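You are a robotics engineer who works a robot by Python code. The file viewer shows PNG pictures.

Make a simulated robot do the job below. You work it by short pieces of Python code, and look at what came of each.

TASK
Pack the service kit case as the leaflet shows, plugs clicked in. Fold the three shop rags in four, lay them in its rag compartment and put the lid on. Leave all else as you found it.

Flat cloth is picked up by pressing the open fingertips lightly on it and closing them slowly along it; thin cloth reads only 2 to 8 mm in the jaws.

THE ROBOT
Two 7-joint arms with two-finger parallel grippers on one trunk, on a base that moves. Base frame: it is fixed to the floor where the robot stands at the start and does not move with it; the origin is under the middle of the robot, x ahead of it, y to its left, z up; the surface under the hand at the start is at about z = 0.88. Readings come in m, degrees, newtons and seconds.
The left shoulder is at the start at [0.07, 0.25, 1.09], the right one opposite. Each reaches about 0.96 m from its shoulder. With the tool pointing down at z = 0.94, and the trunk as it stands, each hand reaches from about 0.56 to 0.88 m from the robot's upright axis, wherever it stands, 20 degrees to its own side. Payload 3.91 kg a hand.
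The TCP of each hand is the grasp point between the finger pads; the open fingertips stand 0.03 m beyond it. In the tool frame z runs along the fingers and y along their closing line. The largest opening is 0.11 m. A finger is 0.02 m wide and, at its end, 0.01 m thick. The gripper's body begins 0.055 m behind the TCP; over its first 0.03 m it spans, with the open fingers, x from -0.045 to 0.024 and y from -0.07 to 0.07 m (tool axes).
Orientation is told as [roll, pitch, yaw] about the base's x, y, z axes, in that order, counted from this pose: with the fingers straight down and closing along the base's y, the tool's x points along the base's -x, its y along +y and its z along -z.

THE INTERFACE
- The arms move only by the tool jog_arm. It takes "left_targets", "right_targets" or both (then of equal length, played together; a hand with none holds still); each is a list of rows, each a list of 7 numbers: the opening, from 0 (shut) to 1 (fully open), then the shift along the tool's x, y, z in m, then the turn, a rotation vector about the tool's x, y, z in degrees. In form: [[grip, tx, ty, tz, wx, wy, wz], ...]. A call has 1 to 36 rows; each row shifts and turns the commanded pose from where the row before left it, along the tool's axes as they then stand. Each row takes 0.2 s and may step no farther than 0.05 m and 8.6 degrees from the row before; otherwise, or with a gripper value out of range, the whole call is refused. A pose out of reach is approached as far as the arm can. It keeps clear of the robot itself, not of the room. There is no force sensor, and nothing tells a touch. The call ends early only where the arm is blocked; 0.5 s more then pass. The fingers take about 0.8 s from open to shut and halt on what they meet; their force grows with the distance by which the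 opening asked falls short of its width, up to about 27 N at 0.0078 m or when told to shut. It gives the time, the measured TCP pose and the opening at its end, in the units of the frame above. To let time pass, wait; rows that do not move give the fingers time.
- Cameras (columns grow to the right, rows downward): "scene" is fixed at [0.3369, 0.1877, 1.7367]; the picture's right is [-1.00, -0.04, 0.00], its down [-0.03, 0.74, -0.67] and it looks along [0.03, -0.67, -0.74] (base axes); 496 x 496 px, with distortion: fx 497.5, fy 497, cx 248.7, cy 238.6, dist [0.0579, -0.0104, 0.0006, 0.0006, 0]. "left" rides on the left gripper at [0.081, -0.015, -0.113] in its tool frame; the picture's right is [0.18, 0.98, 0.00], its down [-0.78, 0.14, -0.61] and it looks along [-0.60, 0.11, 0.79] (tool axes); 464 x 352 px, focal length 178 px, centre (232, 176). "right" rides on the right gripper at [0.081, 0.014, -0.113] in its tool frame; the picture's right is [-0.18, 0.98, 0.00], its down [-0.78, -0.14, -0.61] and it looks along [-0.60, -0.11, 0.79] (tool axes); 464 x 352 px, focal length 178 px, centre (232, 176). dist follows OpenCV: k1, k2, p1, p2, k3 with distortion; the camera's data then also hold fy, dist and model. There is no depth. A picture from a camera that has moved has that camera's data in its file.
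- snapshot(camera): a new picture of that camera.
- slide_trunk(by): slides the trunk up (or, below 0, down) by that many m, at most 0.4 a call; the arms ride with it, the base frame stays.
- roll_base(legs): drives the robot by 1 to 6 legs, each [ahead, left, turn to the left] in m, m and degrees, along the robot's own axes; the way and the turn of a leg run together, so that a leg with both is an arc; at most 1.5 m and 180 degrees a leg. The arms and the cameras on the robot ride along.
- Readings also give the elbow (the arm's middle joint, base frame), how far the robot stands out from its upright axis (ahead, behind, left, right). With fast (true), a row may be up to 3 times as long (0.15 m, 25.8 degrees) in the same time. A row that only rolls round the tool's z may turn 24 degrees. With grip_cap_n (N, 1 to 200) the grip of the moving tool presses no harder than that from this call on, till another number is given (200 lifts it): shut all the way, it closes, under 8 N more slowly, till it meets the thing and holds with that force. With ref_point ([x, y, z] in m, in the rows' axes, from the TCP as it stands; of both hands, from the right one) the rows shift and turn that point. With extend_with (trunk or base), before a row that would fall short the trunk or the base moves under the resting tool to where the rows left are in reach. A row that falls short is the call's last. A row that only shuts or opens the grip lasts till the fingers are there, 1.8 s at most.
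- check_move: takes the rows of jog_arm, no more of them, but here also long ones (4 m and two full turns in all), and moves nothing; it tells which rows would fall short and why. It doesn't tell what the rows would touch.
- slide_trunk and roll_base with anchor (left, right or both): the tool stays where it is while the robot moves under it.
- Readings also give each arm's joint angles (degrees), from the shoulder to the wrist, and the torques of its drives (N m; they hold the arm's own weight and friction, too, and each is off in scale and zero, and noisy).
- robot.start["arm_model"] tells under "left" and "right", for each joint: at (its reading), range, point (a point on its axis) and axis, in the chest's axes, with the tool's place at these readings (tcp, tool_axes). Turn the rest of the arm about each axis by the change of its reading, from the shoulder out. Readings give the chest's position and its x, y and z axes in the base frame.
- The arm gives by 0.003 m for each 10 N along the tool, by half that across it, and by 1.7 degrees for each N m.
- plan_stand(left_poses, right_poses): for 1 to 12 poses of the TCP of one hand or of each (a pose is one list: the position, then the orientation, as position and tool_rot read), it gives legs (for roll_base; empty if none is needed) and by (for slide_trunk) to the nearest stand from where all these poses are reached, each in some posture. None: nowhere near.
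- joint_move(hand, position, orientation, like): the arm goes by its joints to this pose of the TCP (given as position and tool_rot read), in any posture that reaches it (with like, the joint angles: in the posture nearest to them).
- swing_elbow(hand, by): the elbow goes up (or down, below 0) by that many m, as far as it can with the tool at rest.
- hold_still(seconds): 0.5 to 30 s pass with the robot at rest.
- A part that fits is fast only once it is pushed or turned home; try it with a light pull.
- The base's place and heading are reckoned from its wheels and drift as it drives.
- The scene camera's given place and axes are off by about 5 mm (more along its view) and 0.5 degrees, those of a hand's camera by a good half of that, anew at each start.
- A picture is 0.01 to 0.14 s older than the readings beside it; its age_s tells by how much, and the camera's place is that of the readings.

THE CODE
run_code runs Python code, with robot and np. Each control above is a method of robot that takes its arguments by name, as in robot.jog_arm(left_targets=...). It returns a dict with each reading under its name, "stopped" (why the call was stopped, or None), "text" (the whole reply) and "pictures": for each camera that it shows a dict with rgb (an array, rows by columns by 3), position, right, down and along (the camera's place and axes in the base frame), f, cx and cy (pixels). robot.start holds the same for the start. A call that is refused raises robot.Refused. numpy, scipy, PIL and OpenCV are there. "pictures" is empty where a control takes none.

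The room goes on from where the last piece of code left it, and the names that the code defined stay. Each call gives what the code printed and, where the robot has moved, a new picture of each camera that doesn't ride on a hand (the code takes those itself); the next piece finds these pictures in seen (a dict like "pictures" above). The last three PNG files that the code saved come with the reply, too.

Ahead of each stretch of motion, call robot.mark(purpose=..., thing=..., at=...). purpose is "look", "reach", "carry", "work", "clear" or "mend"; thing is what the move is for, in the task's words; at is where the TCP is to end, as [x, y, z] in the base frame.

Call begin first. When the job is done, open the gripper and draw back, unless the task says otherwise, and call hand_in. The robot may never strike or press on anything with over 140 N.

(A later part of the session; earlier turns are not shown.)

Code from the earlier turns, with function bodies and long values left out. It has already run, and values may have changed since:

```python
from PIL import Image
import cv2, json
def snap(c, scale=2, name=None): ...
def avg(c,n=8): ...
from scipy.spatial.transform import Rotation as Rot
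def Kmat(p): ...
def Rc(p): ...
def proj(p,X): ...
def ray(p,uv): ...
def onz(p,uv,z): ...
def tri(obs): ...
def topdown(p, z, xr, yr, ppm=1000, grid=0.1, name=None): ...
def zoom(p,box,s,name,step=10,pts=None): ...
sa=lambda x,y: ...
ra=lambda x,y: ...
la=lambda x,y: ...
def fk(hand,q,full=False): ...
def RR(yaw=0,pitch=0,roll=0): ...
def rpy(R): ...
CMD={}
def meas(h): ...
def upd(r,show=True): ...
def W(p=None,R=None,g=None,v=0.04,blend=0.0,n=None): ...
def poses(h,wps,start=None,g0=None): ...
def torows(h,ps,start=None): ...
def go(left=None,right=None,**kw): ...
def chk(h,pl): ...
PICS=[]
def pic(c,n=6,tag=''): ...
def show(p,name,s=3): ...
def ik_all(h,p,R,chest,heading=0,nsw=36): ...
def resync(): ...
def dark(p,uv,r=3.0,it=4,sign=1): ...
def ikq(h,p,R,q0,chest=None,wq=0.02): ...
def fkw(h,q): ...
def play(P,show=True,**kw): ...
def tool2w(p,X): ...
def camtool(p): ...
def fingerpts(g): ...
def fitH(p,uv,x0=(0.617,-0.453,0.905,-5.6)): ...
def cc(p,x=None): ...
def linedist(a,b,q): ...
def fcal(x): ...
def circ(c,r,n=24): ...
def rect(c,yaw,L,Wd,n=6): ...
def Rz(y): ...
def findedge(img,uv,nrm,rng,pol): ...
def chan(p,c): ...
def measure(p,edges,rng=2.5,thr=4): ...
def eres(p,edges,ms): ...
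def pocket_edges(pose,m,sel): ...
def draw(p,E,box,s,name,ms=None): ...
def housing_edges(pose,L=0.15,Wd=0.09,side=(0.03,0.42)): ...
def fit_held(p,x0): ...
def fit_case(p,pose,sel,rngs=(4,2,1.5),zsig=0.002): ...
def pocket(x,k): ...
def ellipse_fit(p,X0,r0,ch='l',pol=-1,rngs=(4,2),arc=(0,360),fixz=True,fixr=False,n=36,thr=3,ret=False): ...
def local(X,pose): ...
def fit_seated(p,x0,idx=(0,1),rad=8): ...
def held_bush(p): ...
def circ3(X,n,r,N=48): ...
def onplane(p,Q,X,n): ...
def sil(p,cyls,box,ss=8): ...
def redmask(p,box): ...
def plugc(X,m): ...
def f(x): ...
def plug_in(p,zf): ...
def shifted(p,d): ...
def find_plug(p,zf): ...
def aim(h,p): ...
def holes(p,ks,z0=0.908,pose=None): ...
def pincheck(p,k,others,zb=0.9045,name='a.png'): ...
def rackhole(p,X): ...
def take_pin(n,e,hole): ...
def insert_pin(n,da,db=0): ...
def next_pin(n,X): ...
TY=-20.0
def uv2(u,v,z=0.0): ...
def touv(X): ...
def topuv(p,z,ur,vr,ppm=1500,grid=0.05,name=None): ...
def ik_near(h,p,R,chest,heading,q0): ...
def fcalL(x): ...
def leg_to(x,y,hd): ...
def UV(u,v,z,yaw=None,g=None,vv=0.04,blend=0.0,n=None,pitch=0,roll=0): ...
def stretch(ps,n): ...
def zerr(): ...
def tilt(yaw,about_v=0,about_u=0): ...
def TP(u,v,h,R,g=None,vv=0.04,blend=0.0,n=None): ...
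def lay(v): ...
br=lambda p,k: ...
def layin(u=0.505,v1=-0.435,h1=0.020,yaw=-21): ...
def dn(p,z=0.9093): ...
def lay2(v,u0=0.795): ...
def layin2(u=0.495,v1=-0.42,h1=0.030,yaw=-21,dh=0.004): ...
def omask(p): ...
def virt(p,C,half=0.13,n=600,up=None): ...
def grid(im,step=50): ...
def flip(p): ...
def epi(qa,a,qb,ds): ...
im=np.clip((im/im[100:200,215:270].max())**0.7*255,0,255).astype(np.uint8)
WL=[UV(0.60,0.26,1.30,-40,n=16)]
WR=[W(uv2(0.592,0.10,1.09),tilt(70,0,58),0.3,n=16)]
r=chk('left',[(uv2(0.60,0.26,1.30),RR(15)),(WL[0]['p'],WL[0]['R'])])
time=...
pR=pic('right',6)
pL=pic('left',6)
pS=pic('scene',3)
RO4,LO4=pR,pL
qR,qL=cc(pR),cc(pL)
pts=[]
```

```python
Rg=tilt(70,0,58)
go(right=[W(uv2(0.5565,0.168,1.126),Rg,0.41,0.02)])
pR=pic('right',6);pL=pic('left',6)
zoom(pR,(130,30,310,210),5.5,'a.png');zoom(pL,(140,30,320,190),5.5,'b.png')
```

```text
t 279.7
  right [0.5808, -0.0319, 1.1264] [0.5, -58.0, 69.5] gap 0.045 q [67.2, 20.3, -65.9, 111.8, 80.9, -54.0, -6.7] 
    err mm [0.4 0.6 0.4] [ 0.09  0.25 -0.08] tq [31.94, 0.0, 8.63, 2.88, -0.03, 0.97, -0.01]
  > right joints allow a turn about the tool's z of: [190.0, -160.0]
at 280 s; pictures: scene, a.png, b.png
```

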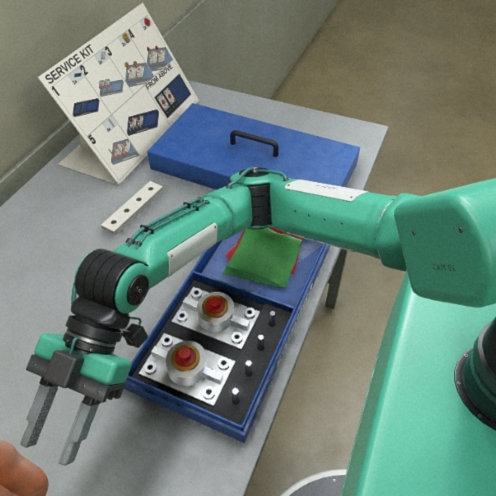

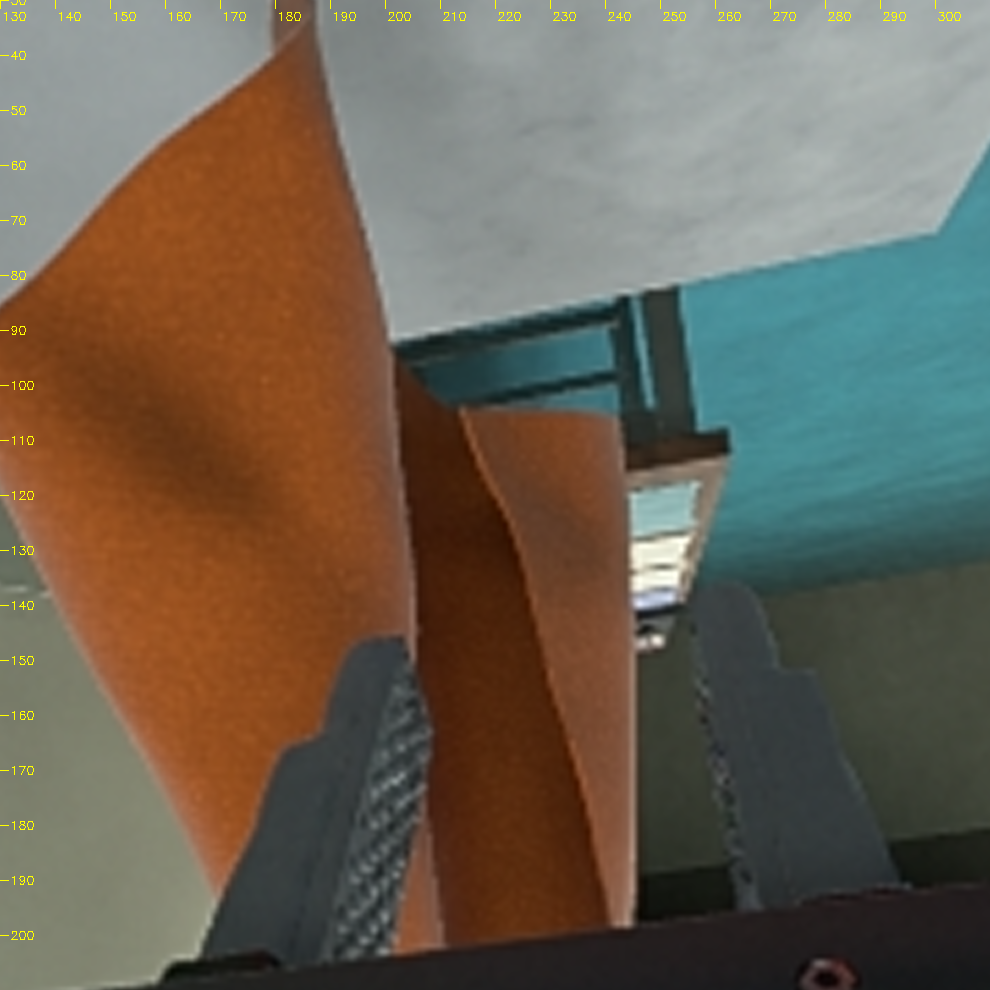

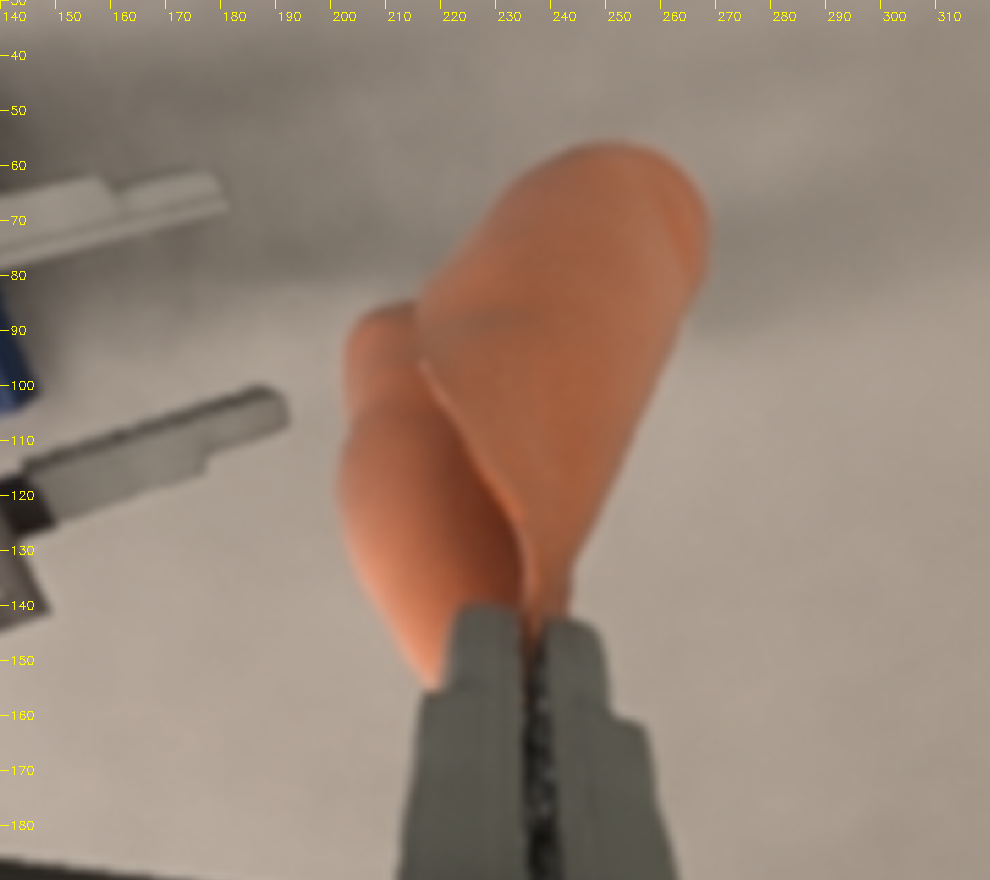

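```python
RO5,LO5=pR,pL
qR,qL=cc(pR),cc(pL)
X,e=tri([(qR,(214,104)),(cc(RO4),(247,138)),(qL,(216,87))]);print('K2',touv(X).round(4),e)
X,e=tri([(qR,(214,104)),(cc(RO4),(247,138))]);print('K2 (right only)',touv(X).round(4),e)
edge=np.array([(216,87),(216.5,96),(222,104),(228,113),(233,122),(236,132)],float)
dense=np.vstack([np.linspace(edge[i],edge[i+1],20) for i in range(5)])
for a in [(219,117),(225,131),(231,160),(236,180),(240,198)]:
    best=min(((tri([(qR,a),(qL,b)]),tuple(b.round(1))) for b in dense),key=lambda t:t[0][1][0]);print(a,touv(best[0][0]).round(4),best[0][1],best[1])
def onv(q,a,v):
    o=touv(q['position']);d=touv(ray(q,a)[0]);return o+d*(v-o[1])/d[1]
for a in [(202,100),(204.5,125),(205.5,140),(208,165),(211,200)]:
    print('bend',a,[onv(qR,a,v).round(4).tolist() for v in(0.21,0.225,0.24)])
for a in [(242,106),(245,140)]:
    print('flap bulge',a,[onv(qR,a,v).round(4).tolist() for v in(0.26,0.28,0.30)])
print(touv(meas('right')[0]),touv(qR['position']))
```

```text
K2 [0.5762 0.2301 1.0563] [0.0055, 0.0009, 0.006]
K2 (right only) [0.5742 0.2436 1.0531] [0.002, 0.002]
(219, 117) [0.5735 0.2317 1.0713] [0.0059, 0.0059] (np.float64(216.0), np.float64(87.0))
(225, 131) [0.57   0.2337 1.0872] [0.0065, 0.0065] (np.float64(216.0), np.float64(87.0))
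(231, 160) [0.5664 0.2374 1.1199] [0.0042, 0.0042] (np.float64(216.0), np.float64(87.0))
(236, 180) [0.5633 0.2402 1.1439] [0.003, 0.003] (np.float64(216.0), np.float64(87.0))
(240, 198) [0.5606 0.2427 1.1664] [0.0016, 0.0016] (np.float64(216.0), np.float64(87.0))
bend (202, 100) [[0.5787, 0.21, 1.0565], [0.5819, 0.225, 1.0513], [0.5851, 0.24, 1.0461]]
bend (204.5, 125) [[0.5803, 0.21, 1.0806], [0.5837, 0.225, 1.0774], [0.587, 0.24, 1.0742]]
bend (205.5, 140) [[0.5818, 0.21, 1.0953], [0.5853, 0.225, 1.0933], [0.5888, 0.24, 1.0914]]
bend (208, 165) [[0.5835, 0.21, 1.1204], [0.5871, 0.225, 1.1206], [0.5907, 0.24, 1.1208]]
bend (211, 200) [[0.5864, 0.21, 1.1568], [0.5903, 0.225, 1.1601], [0.5942, 0.24, 1.1633]]
flap bulge (242, 106) [[0.5409, 0.26, 1.0555], [0.541, 0.28, 1.05], [0.541, 0.3, 1.0445]]
flap bulge (245, 140) [[0.5433, 0.26, 1.097], [0.5435, 0.28, 1.0952], [0.5438, 0.3, 1.0933]]
[0.5567 0.1687 1.1264] [0.5404 0.0317 1.1182]
at 280 s; pictures: none, as the robot has not moved
```

```python
def TPz(u,v,z,R,g=None,vv=0.02,blend=0.0,n=None): return W(uv2(u,v,z)-0.03*R[:,2],R,g,vv,blend,n)
go(right=[TPz(0.551,0.222,1.106,Rg,None,0.014,0.008),TPz(0.551,0.246,1.094,Rg,None,0.012,0.006),TPz(0.5515,0.258,1.076,Rg,None,0.012)])
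pR=pic('right',4);pL=pic('left',4)
zoom(pR,(130,30,310,210),5.5,'a.png');zoom(pL,(140,30,320,190),5.5,'b.png')
```

```text
t 282.1
  right [0.598, 0.0301, 1.0925] [0.5, -58.0, 69.5] gap 0.045 q [65.5, 12.2, -70.1, 105.9, 73.9, -51.3, -4.7] 
    err mm [0.2 0.2 0.6] [ 0.09  0.25 -0.08] tq [31.12, -2.11, 8.23, 4.03, 0.01, 1.07, -0.01]
  > right joints allow a turn about the tool's z of: [190.0, -170.0]
at 283 s; pictures: scene, a.png, b.png
```

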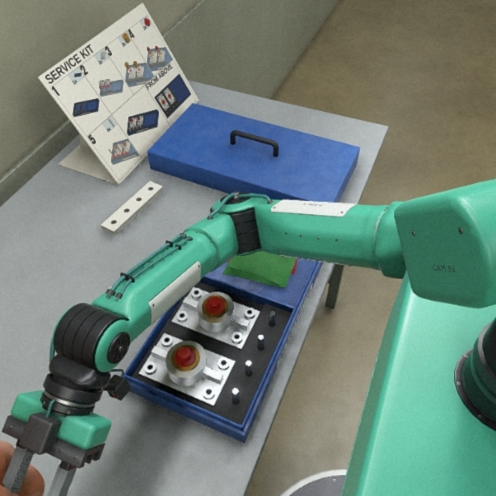

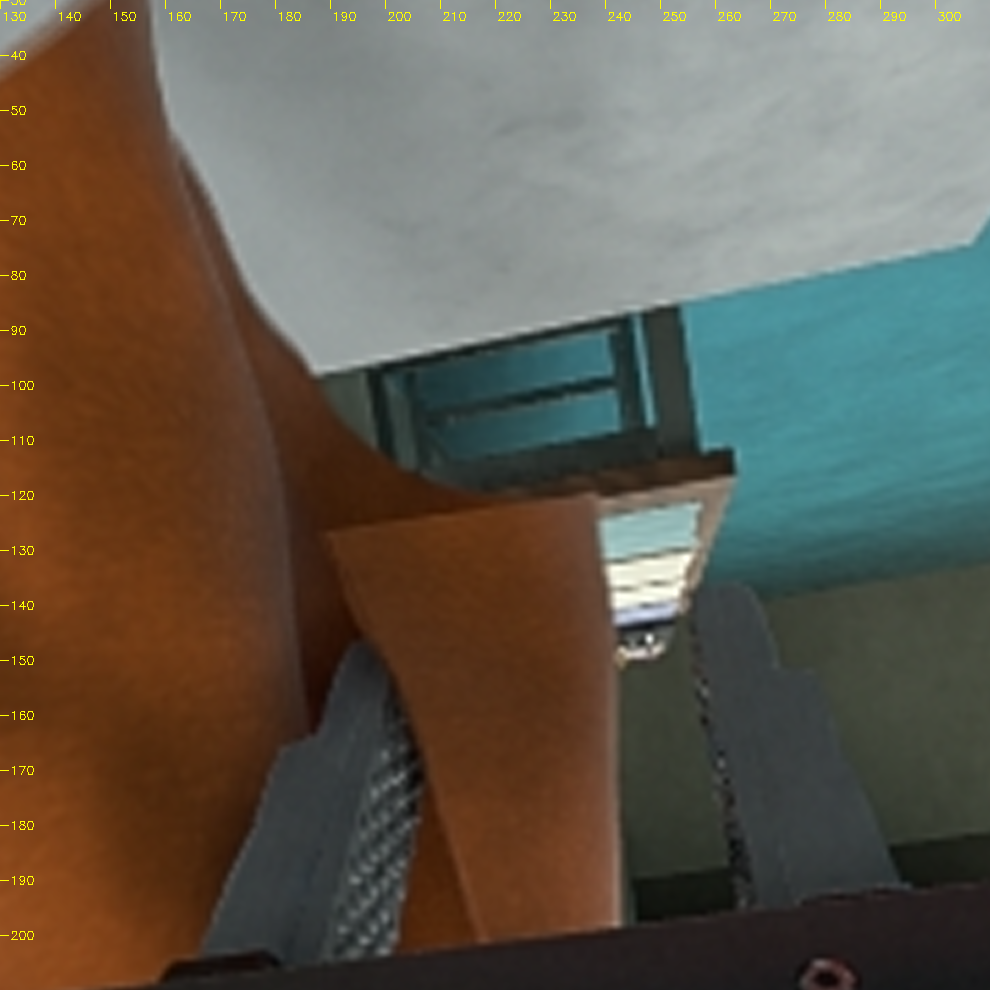

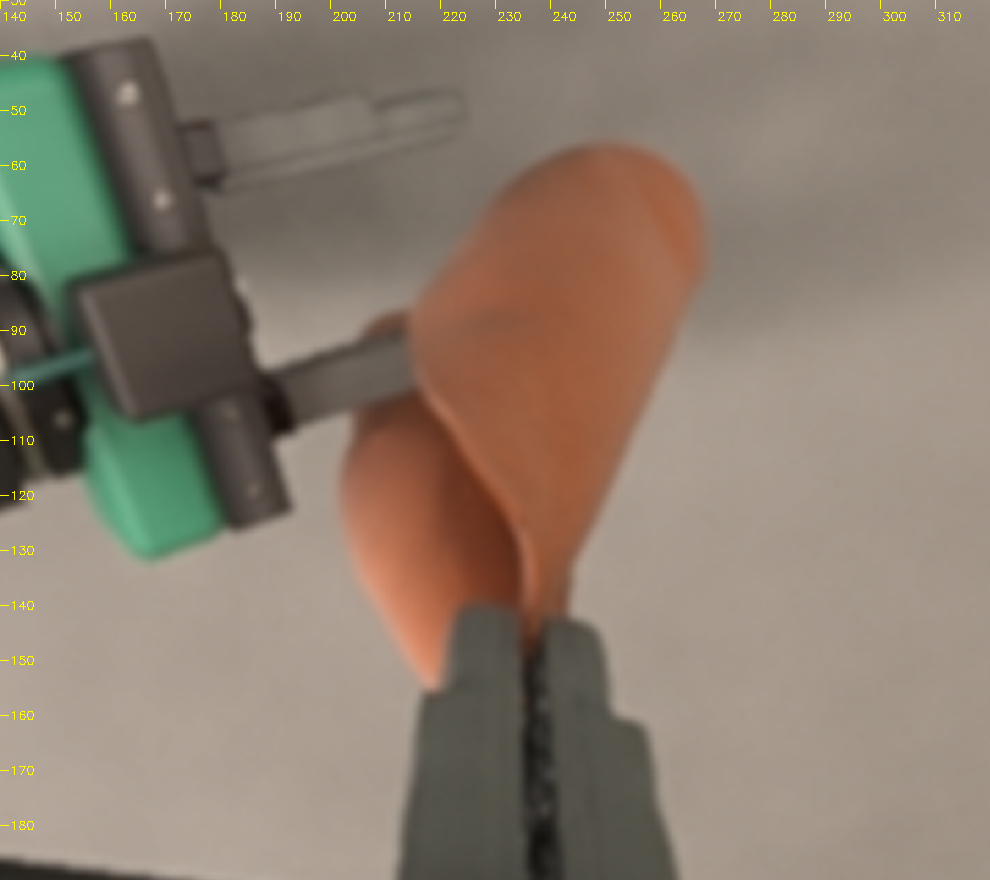

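```python
go(right=[TPz(0.5535,0.274,1.072,Rg,None,0.008)])
pR=pic('right',4);pL=pic('left',4)
zoom(pR,(130,30,310,210),5.5,'a.png');zoom(pL,(140,30,320,190),5.5,'b.png')
```

```text
t 286.3
  right [0.6057, 0.0446, 1.0887] [0.5, -58.0, 69.5] gap 0.045 q [65.5, 10.0, -70.6, 103.6, 73.1, -51.0, -4.8] 
    err mm [0.6 0.3 0.8] [ 0.09  0.25 -0.08] tq [31.26, -1.49, 8.16, 4.4, -0.1, 1.16, 0.03]
  > right joints allow a turn about the tool's z of: [190.0, -170.0]
at 287 s; pictures: scene, a.png, b.png
```

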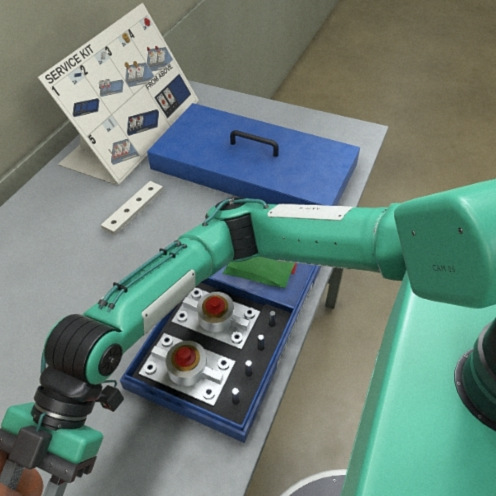

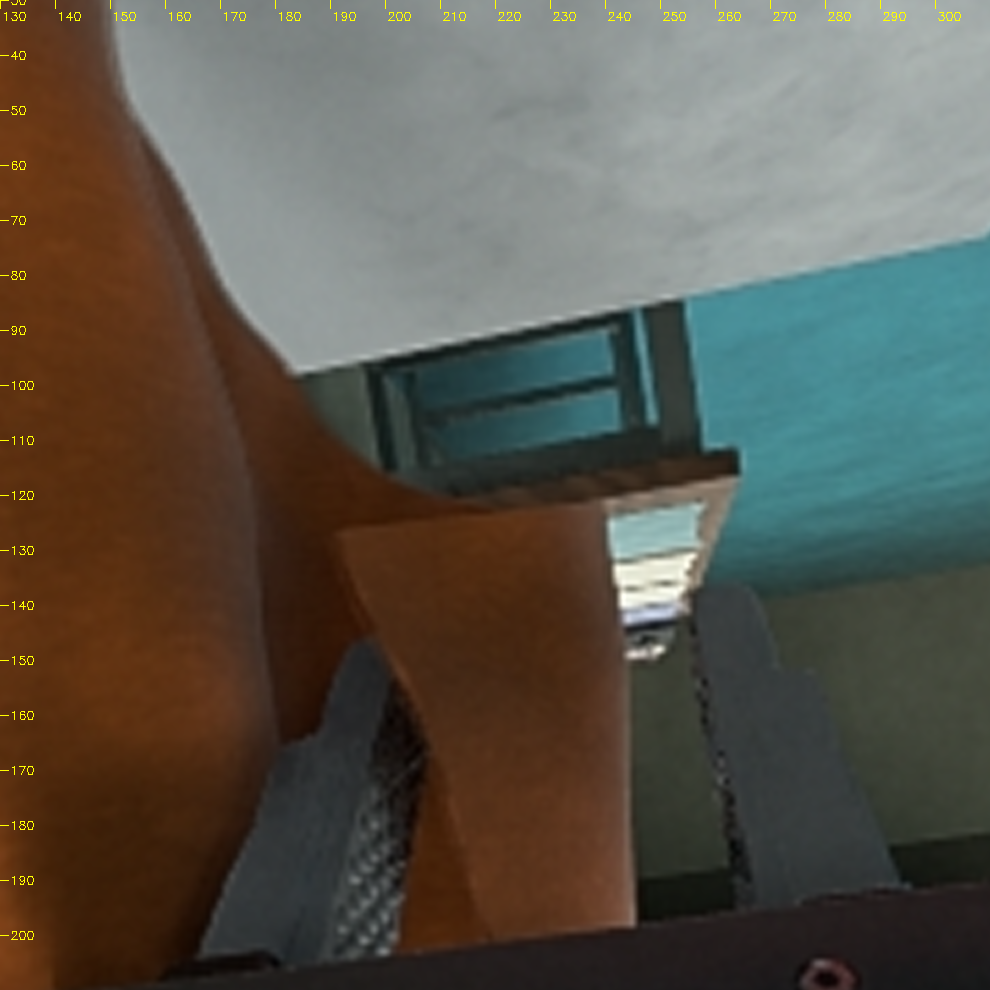

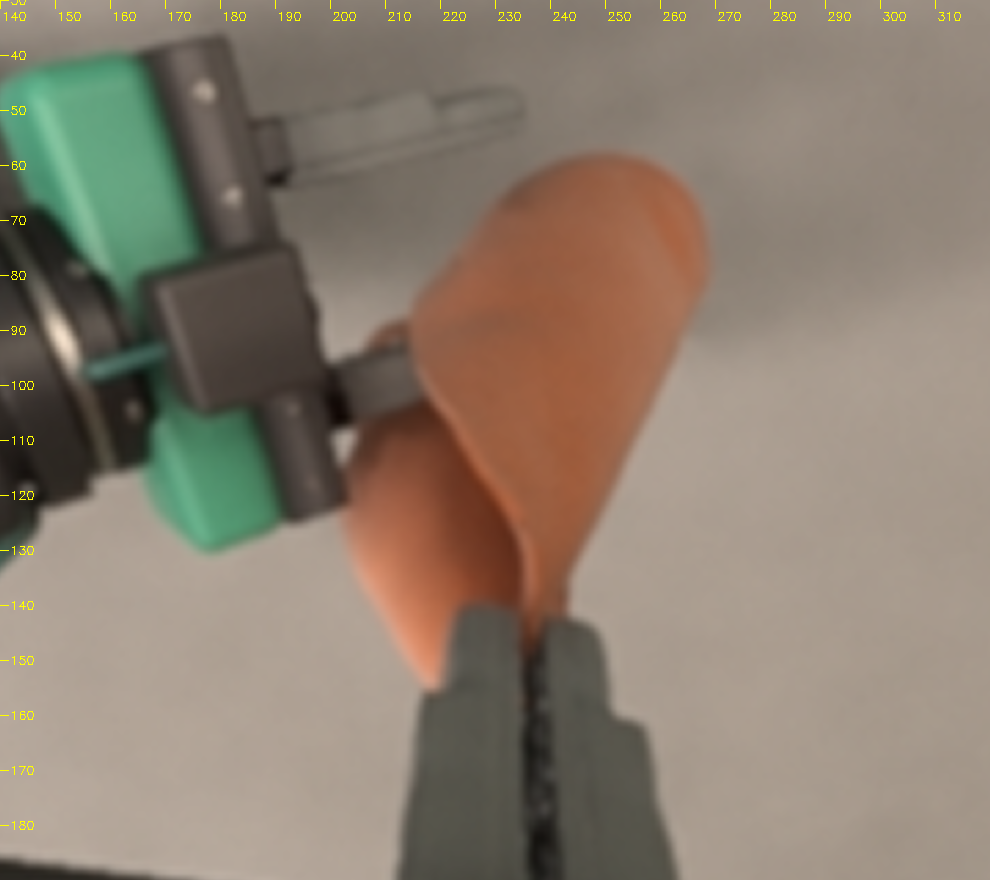

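```python
RO7,LO7=pR,pL;RO6=PICS[-4]
print(RO6['cam'])
q5,q6,q7=cc(RO5),cc(RO6),cc(RO7)
for obs in ([(q5,(214,104)),(q6,(189.3,127))],[(q5,(214,104)),(q7,(191.6,127))],[(q7,(191.6,127)),(cc(LO7),(215,87))],[(q5,(214,104)),(cc(RO4),(247,138)),(q6,(189.3,127))]):
    X,e=tri(obs);t,R=meas('right');print(touv(X).round(4),e,'tool',((X-t)@R*1000).round(1))
t,R=meas('right')
pts=[proj(q7,t+R@np.array([x,y,z])) for y in(-0.0225,0.0225) for x in(-0.01,0.01) for z in(0.03,0.02,0.01,0,-0.01)]
zoom(pR,(150,90,290,210),7,'a.png',pts=pts)
ql=cc(LO7);pts=[proj(ql,t+R@np.array([x,y,z])) for y in(-0.0225,0.0225) for x in(-0.01,0.01) for z in(0.03,0.02,0.01,0,-0.01)]
zoom(LO7,(160,30,290,150),7,'b.png',pts=pts)
```

```text
right
[0.5673 0.2014 1.0633] [0.002, 0.002] tool [ 46.7 -13.6 -27. ]
[0.5697 0.2209 1.0582] [0.0009, 0.0009] tool [ 40.7 -16.   -7.8]
[0.5775 0.2292 1.0563] [0.0046, 0.0046] tool [ 37.8 -23.8   0.3]
[0.5742 0.2275 1.0562] [0.004, 0.0017, 0.0023] tool [ 38.9 -20.4  -1.1]
at 287 s; pictures: a.png, b.png
```

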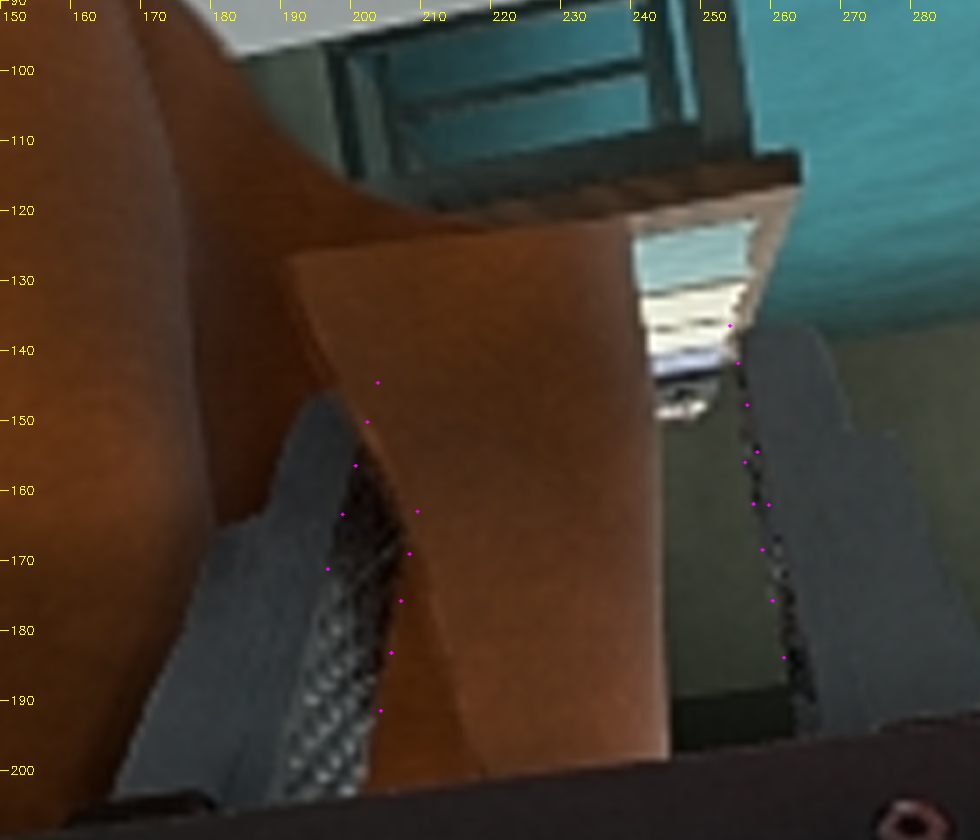

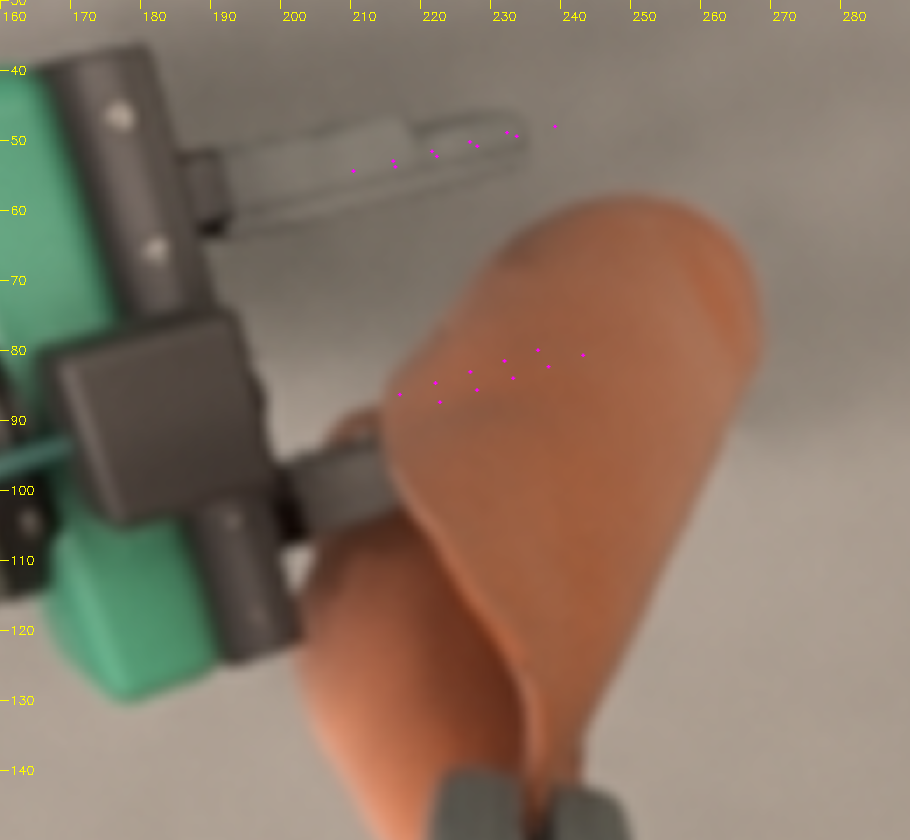

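```python
robot.mark(purpose='work',thing='orange shop rag (take the second corner)',at=list(meas('right')[0]))
go(right=[TPz(0.557,0.272,1.072,Rg,0.0,n=5),W(n=1)])
pR=pic('right',4);pL=pic('left',4)
zoom(pR,(130,30,310,210),5.5,'a.png');zoom(pL,(140,30,320,190),5.5,'b.png')
```

```text
t 289.5
  right [0.6077, 0.0416, 1.0885] [0.1, -57.9, 69.8] gap 0.0019 q [65.5, 10.2, -70.5, 103.4, 73.5, -51.0, -5.4] 
    err mm [-0.   0.4  0.6] [-0.08  0.08 -0.12] tq [32.23, -2.46, 8.83, 4.43, -0.03, 1.07, -0.01]
  > right joints allow a turn about the tool's z of: [190.0, -170.0]
at 290 s; pictures: scene, a.png, b.png
```

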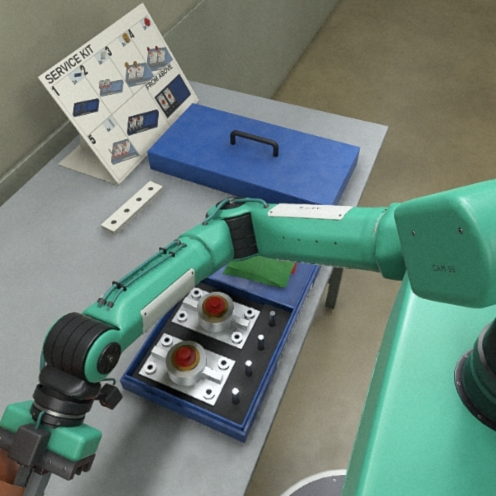

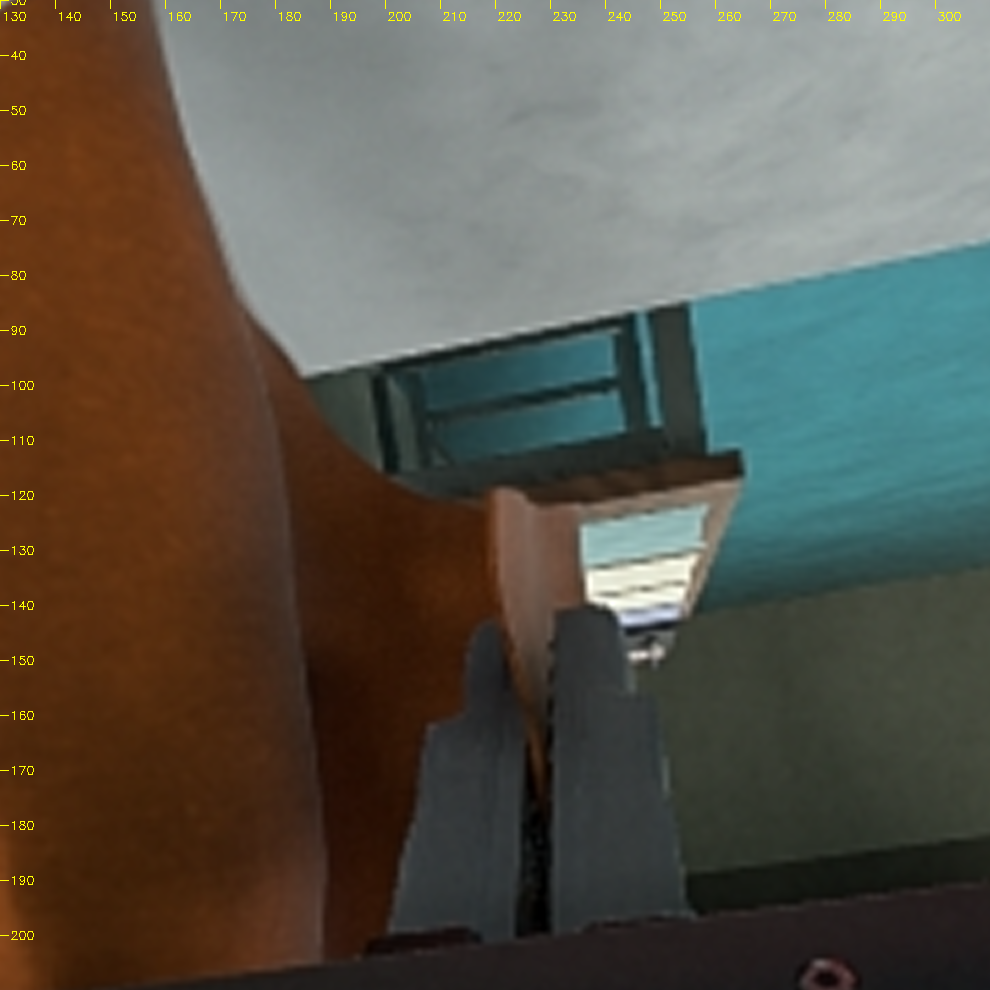

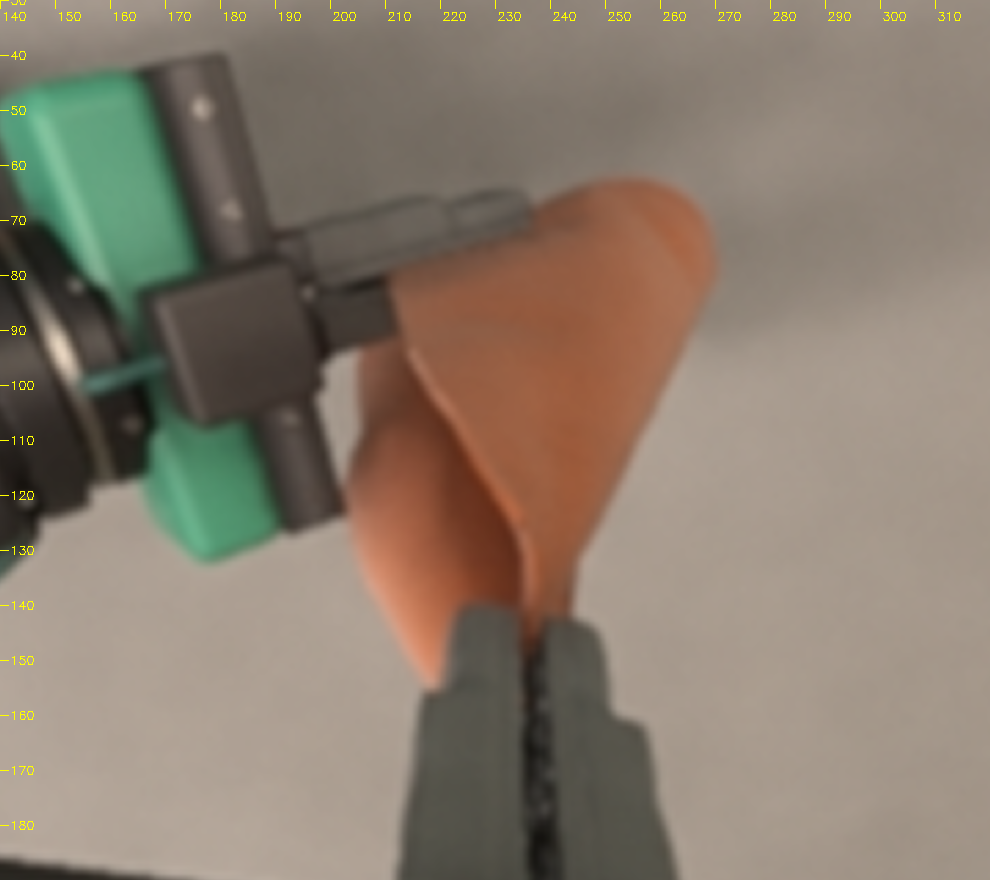

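```python
def sm(x): return x*x*(3-2*x)
def stretch(N=22):
    L=[];Rr=[]
    for k in range(1,N+1):
        s=k/N;e=0.5*s+0.5*sm(s);ph=np.radians(-3.5+93.5*e)
        l=np.array([0.60,0.26+0.04*e,1.27-0.105*e**2.2]);ln=0.199+0.016*e
        r=l+np.array([-0.043*(1-e)**1.5,-ln*np.sin(ph),-ln*np.cos(ph)])
        RL=tilt(-40+110*min(1,e*1.15),0,-22*sm(max(0,(e-0.3)/0.7)));RRr=tilt(70,0,58-72*e)
        L.append((uv2(*l)-0.03*RL[:,2],RL,0.0));Rr.append((uv2(*r)-0.03*RRr[:,2],RRr,0.0))
    return L,Rr
PL,PR=stretch()
for P,h in((PL,'left'),(PR,'right')):
    prev=CMD[h];st=[]
    for p,R,g in P: st.append((np.linalg.norm(p-prev[0]),np.degrees(Rot.from_matrix(prev[1].T@R).magnitude())));prev=(p,R)
    print(h,np.max(st,0).round(3))
def slay(v,th,u0=0.60):
    return [TP(u0+0.02,v,0.235,tilt(70,3,th)),TP(u0+0.10,v,0.16,tilt(70,10,th)),TP(u0+0.165,v,0.095,tilt(70,5,th)),TP(u0+0.10,v,0.06,tilt(70,-15,th)),TP(u0+0.035,v,0.014,tilt(70,-28,th*0.5))]
r=chk('left',[(p,R) for p,R,g in PL]+[(w['p'],w['R']) for w in slay(0.30,-22)])
r=chk('right',[(p,R) for p,R,g in PR]+[(w['p'],w['R']) for w in slay(0.08,-14)]+[(uv2(0.62,0.1,0.98),RR(50)),(uv2(0.67,0.195,0.98),RR(-20)),(uv2(0.67,0.195,0.909),RR(-20)),(uv2(0.66,0.17,1.10),RR(-20))])
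```

```text
left [0.009 7.549]
right [0.014 4.084]
every row is in reach
every row is in reach
at 290 s; pictures: scene
```

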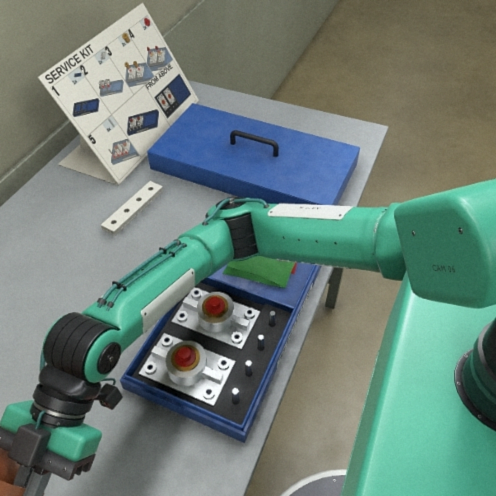

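```python
robot.mark(purpose='work',thing='orange shop rag (spread it between the hands)',at=list(PR[-1][0]))
play({'left':PL,'right':PR})
pR=pic('right',4);pL=pic('left',4);pS=pic('scene',3)
show(pR,'a.png',2);show(pL,'b.png',2);show(pS,'c.png',2)
```

```text
t 295.2
  left [0.6693, 0.0862, 1.1927] [0.1, 22.3, 70.0] gap 0.0022 q [116.9, 62.1, -103.3, 108.8, -59.4, 80.0, -44.6] 
    err mm [-1.  -1.1 -0.1] [-0.25  0.19 -0.04] tq [19.48, -3.18, 13.66, -3.77, -0.41, 1.08, -0.34]
  right [0.5951, -0.1185, 1.1946] [0.0, 14.2, 69.8] gap 0.0019 q [108.9, 4.7, -91.8, 86.2, 106.5, -104.9, -8.6] 
    err mm [-0.3  0.   0.5] [-0.19  0.07 -0.2 ] tq [34.92, 4.07, 8.2, -0.76, -0.2, -1.69, 0.03]
  > left joints allow a turn about the tool's z of: [130.0, -230.0]
  > right joints allow a turn about the tool's z of: [210.0, -160.0]
at 296 s; pictures: scene, a.png, b.png, c.png
```

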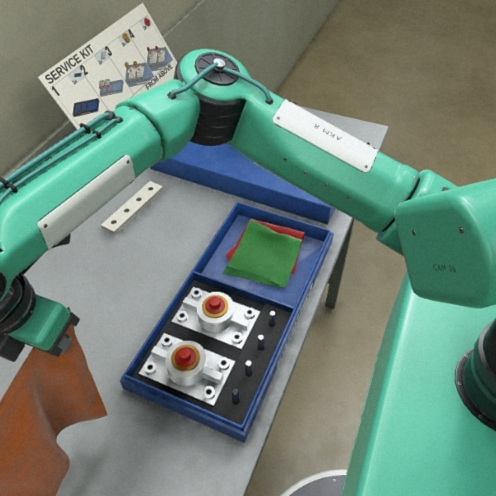

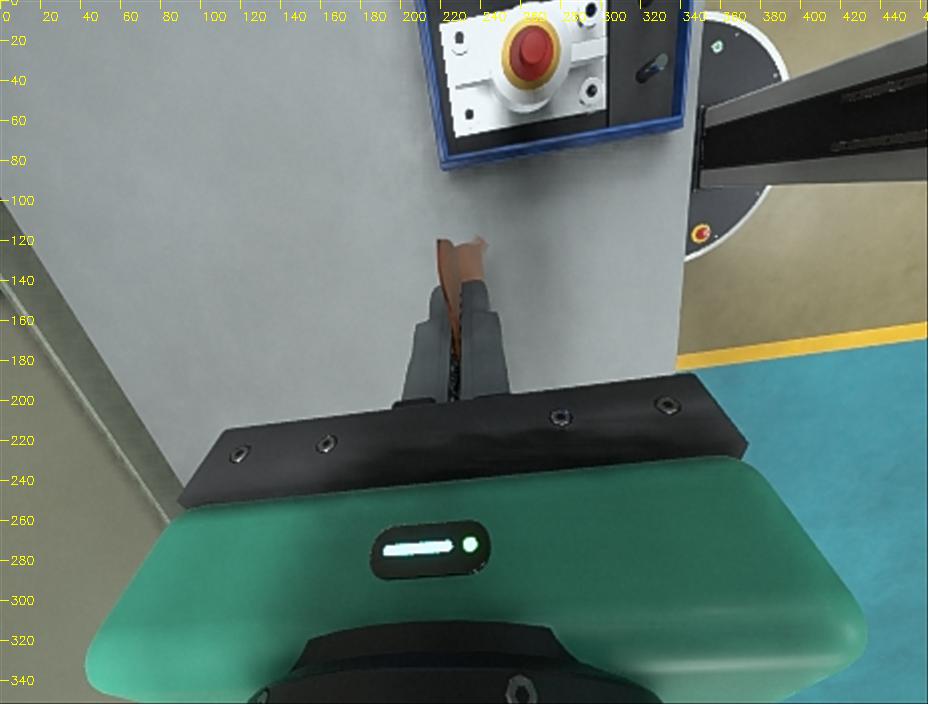

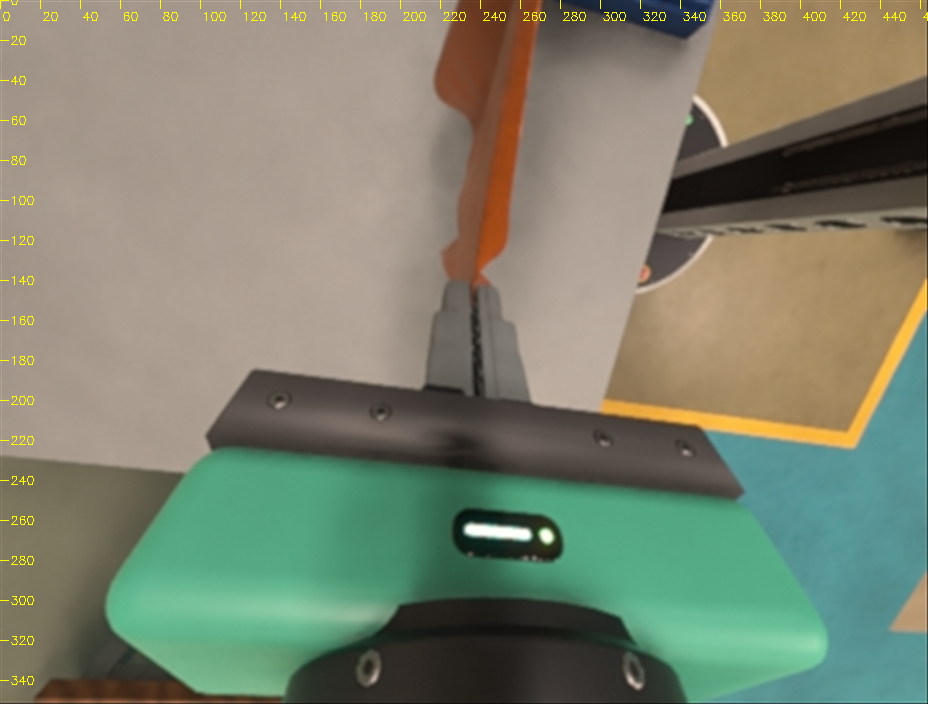

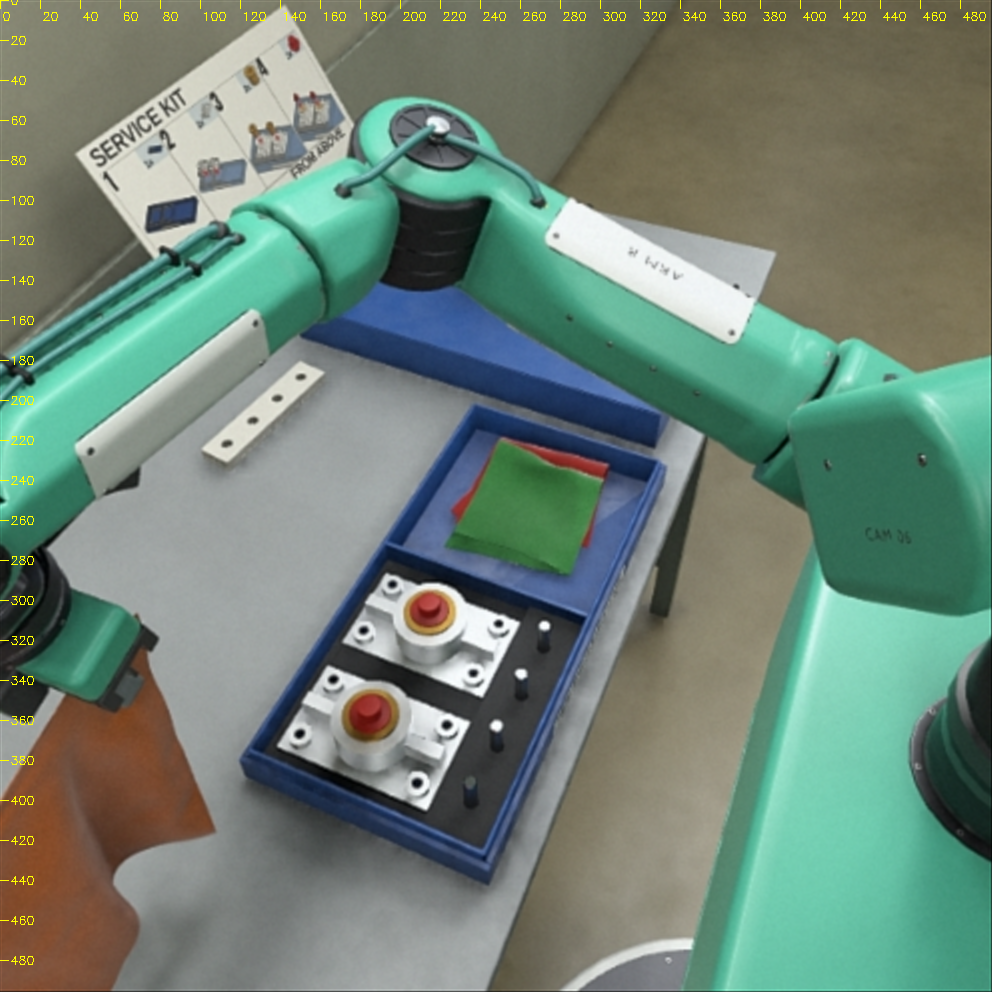

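```python
def vplane(p,u,vr,zr,ppm=2200,name=None):
    v=np.arange(vr[1],vr[0],-1/ppm);z=np.arange(zr[1],zr[0],-1/ppm)
    X=np.stack(np.broadcast_arrays(u,v[None,:],z[:,None]),-1)@Rz(TY).T
    m=proj(cc(p),X).astype(np.float32);im=cv2.remap(p['rgb'],m[...,0],m[...,1],cv2.INTER_CUBIC)
    for a in np.arange(np.ceil(vr[0]/0.05)*0.05,vr[1],0.05): x=int((vr[1]-a)*ppm);cv2.line(im,(x,0),(x,im.shape[0]),(200,200,0),1);cv2.putText(im,'%.2f'%a,(x+2,12),0,0.45,(255,255,0),1)
    for a in np.arange(np.ceil(zr[0]/0.05)*0.05,zr[1],0.05): y=int((zr[1]-a)*ppm);cv2.line(im,(0,y),(im.shape[1],y),(200,200,0),1);cv2.putText(im,'%.2f'%a,(2,y-2),0,0.45,(255,255,0),1)
    if name: Image.fromarray(im).save(name)
pR=pic('right',4);pL=pic('left',4);pS=pic('scene',3)
vplane(pS,0.60,(0.0,0.36),(0.86,1.24),name='a.png');zoom(pL,(180,0,300,160),6,'b.png');zoom(pR,(190,95,270,185),9,'c.png')
print(tri([(pS,(107,415)),(cc(pR),(241,119))])[0]@Rz(TY))
```

```text
[0.5877 0.0802 0.953 ]
at 297 s; pictures: a.png, b.png, c.png
```

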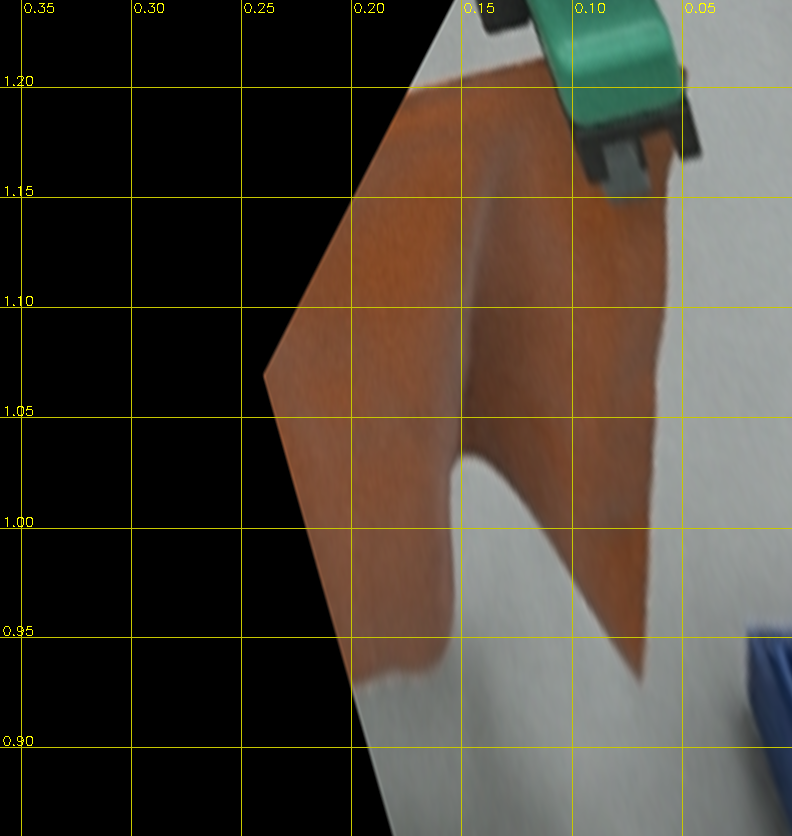

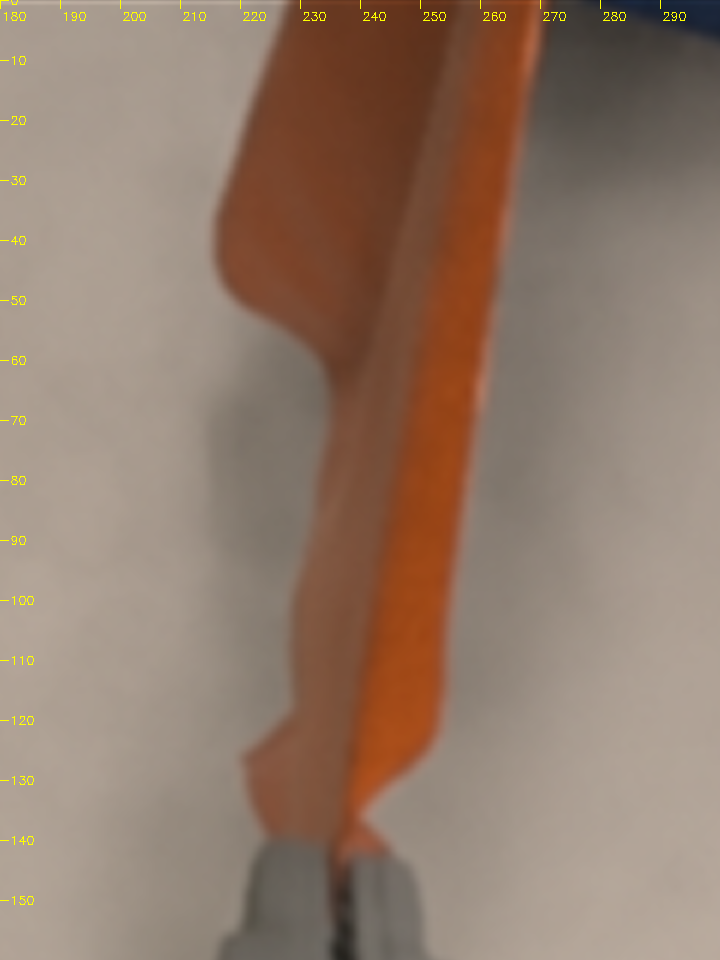

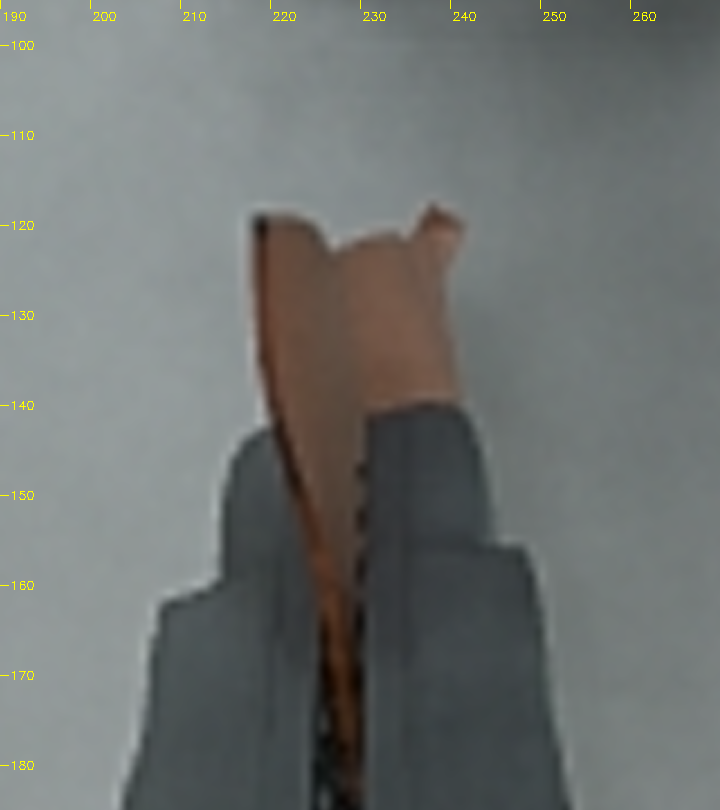

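```python
vl,vr_=0.302,0.079;thL,thR=-30,-28;u0=0.60
def layA(v,th,dz): return [TP(u0,v,0.268+dz,tilt(70,0,th),vv=0.015,blend=0.008),TP(u0+0.012,v,0.236+dz,tilt(70,3,th),vv=0.018,blend=0.015),TP(u0+0.095,v,0.162+dz,tilt(70,10,th),vv=0.02,blend=0.03),TP(u0+0.168,v,0.098+dz,tilt(70,6,th),vv=0.018)]
AL,AR=layA(vl,thL,0),layA(vr_,thR,-0.015)
r=chk('left',[(w['p'],w['R']) for w in AL+[TP(0.70,vl,0.07,tilt(70,-15,thL)),TP(0.645,vl,0.02,tilt(70,-28,thL))]])
r=chk('right',[(w['p'],w['R']) for w in AR+[TP(0.71,vr_,0.06,tilt(70,-15,thR)),TP(0.66,vr_,0.02,tilt(70,-28,thR))]]+[(uv2(0.64,0.12,0.98),tilt(50,-15,-15)),(uv2(0.685,0.195,0.98),RR(-20)),(uv2(0.685,0.195,0.909),RR(-20)),(uv2(0.66,0.17,1.10),RR(-20))])
```

```text
every row is in reach
every row is in reach
at 297 s; pictures: scene
```

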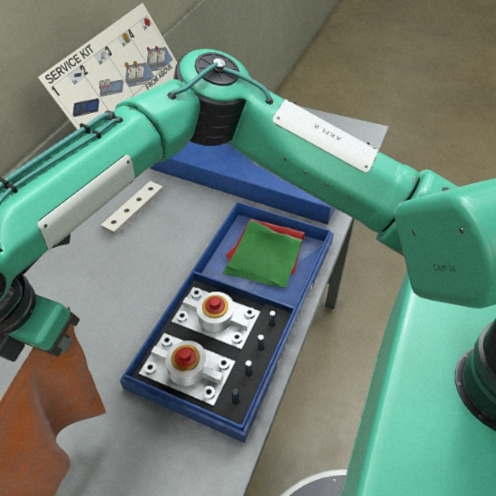

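```python
robot.mark(purpose='work',thing='orange shop rag (first fold: lay the lower half on the table)',at=list(AR[-1]['p']))
go(left=[TP(u0,vl,0.268,tilt(70,0,thL),n=4)],right=[TP(u0,vr_,0.253,tilt(70,0,thR),n=4)])
time.sleep(1.0)
pR=pic('right',3);pL=pic('left',3);pS=pic('scene',3)
vplane(pS,0.60,(0.0,0.36),(0.86,1.24),name='a.png');zoom(pL,(180,0,300,160),6,'b.png');zoom(pR,(190,95,270,185),9,'c.png')
```

```text
t 297.8
  left [0.6709, 0.0927, 1.1759] [0.0, 30.3, 70.0] gap 0.0022 q [113.3, 65.8, -102.6, 108.9, -55.8, 74.9, -49.6] 
    err mm [-1.3  0.  -0.9] [-0.28  0.1  -0.  ] tq [19.85, -3.89, 15.24, -2.65, 0.08, 0.75, -0.18]
  right [0.5958, -0.1165, 1.1642] [-0.1, 27.9, 70.0] gap 0.0019 q [113.9, -2.7, -104.4, 81.9, 110.8, -106.5, -11.1] 
    err mm [0.1 1.2 1.9] [ 0.06 -0.12  0.05] tq [33.36, 6.25, 6.7, -1.25, -0.31, -1.88, 0.04]
  > left joints allow a turn about the tool's z of: [120.0, -230.0]
  > right joints allow a turn about the tool's z of: [200.0, -160.0]
at 299 s; pictures: scene, a.png, b.png, c.png
```

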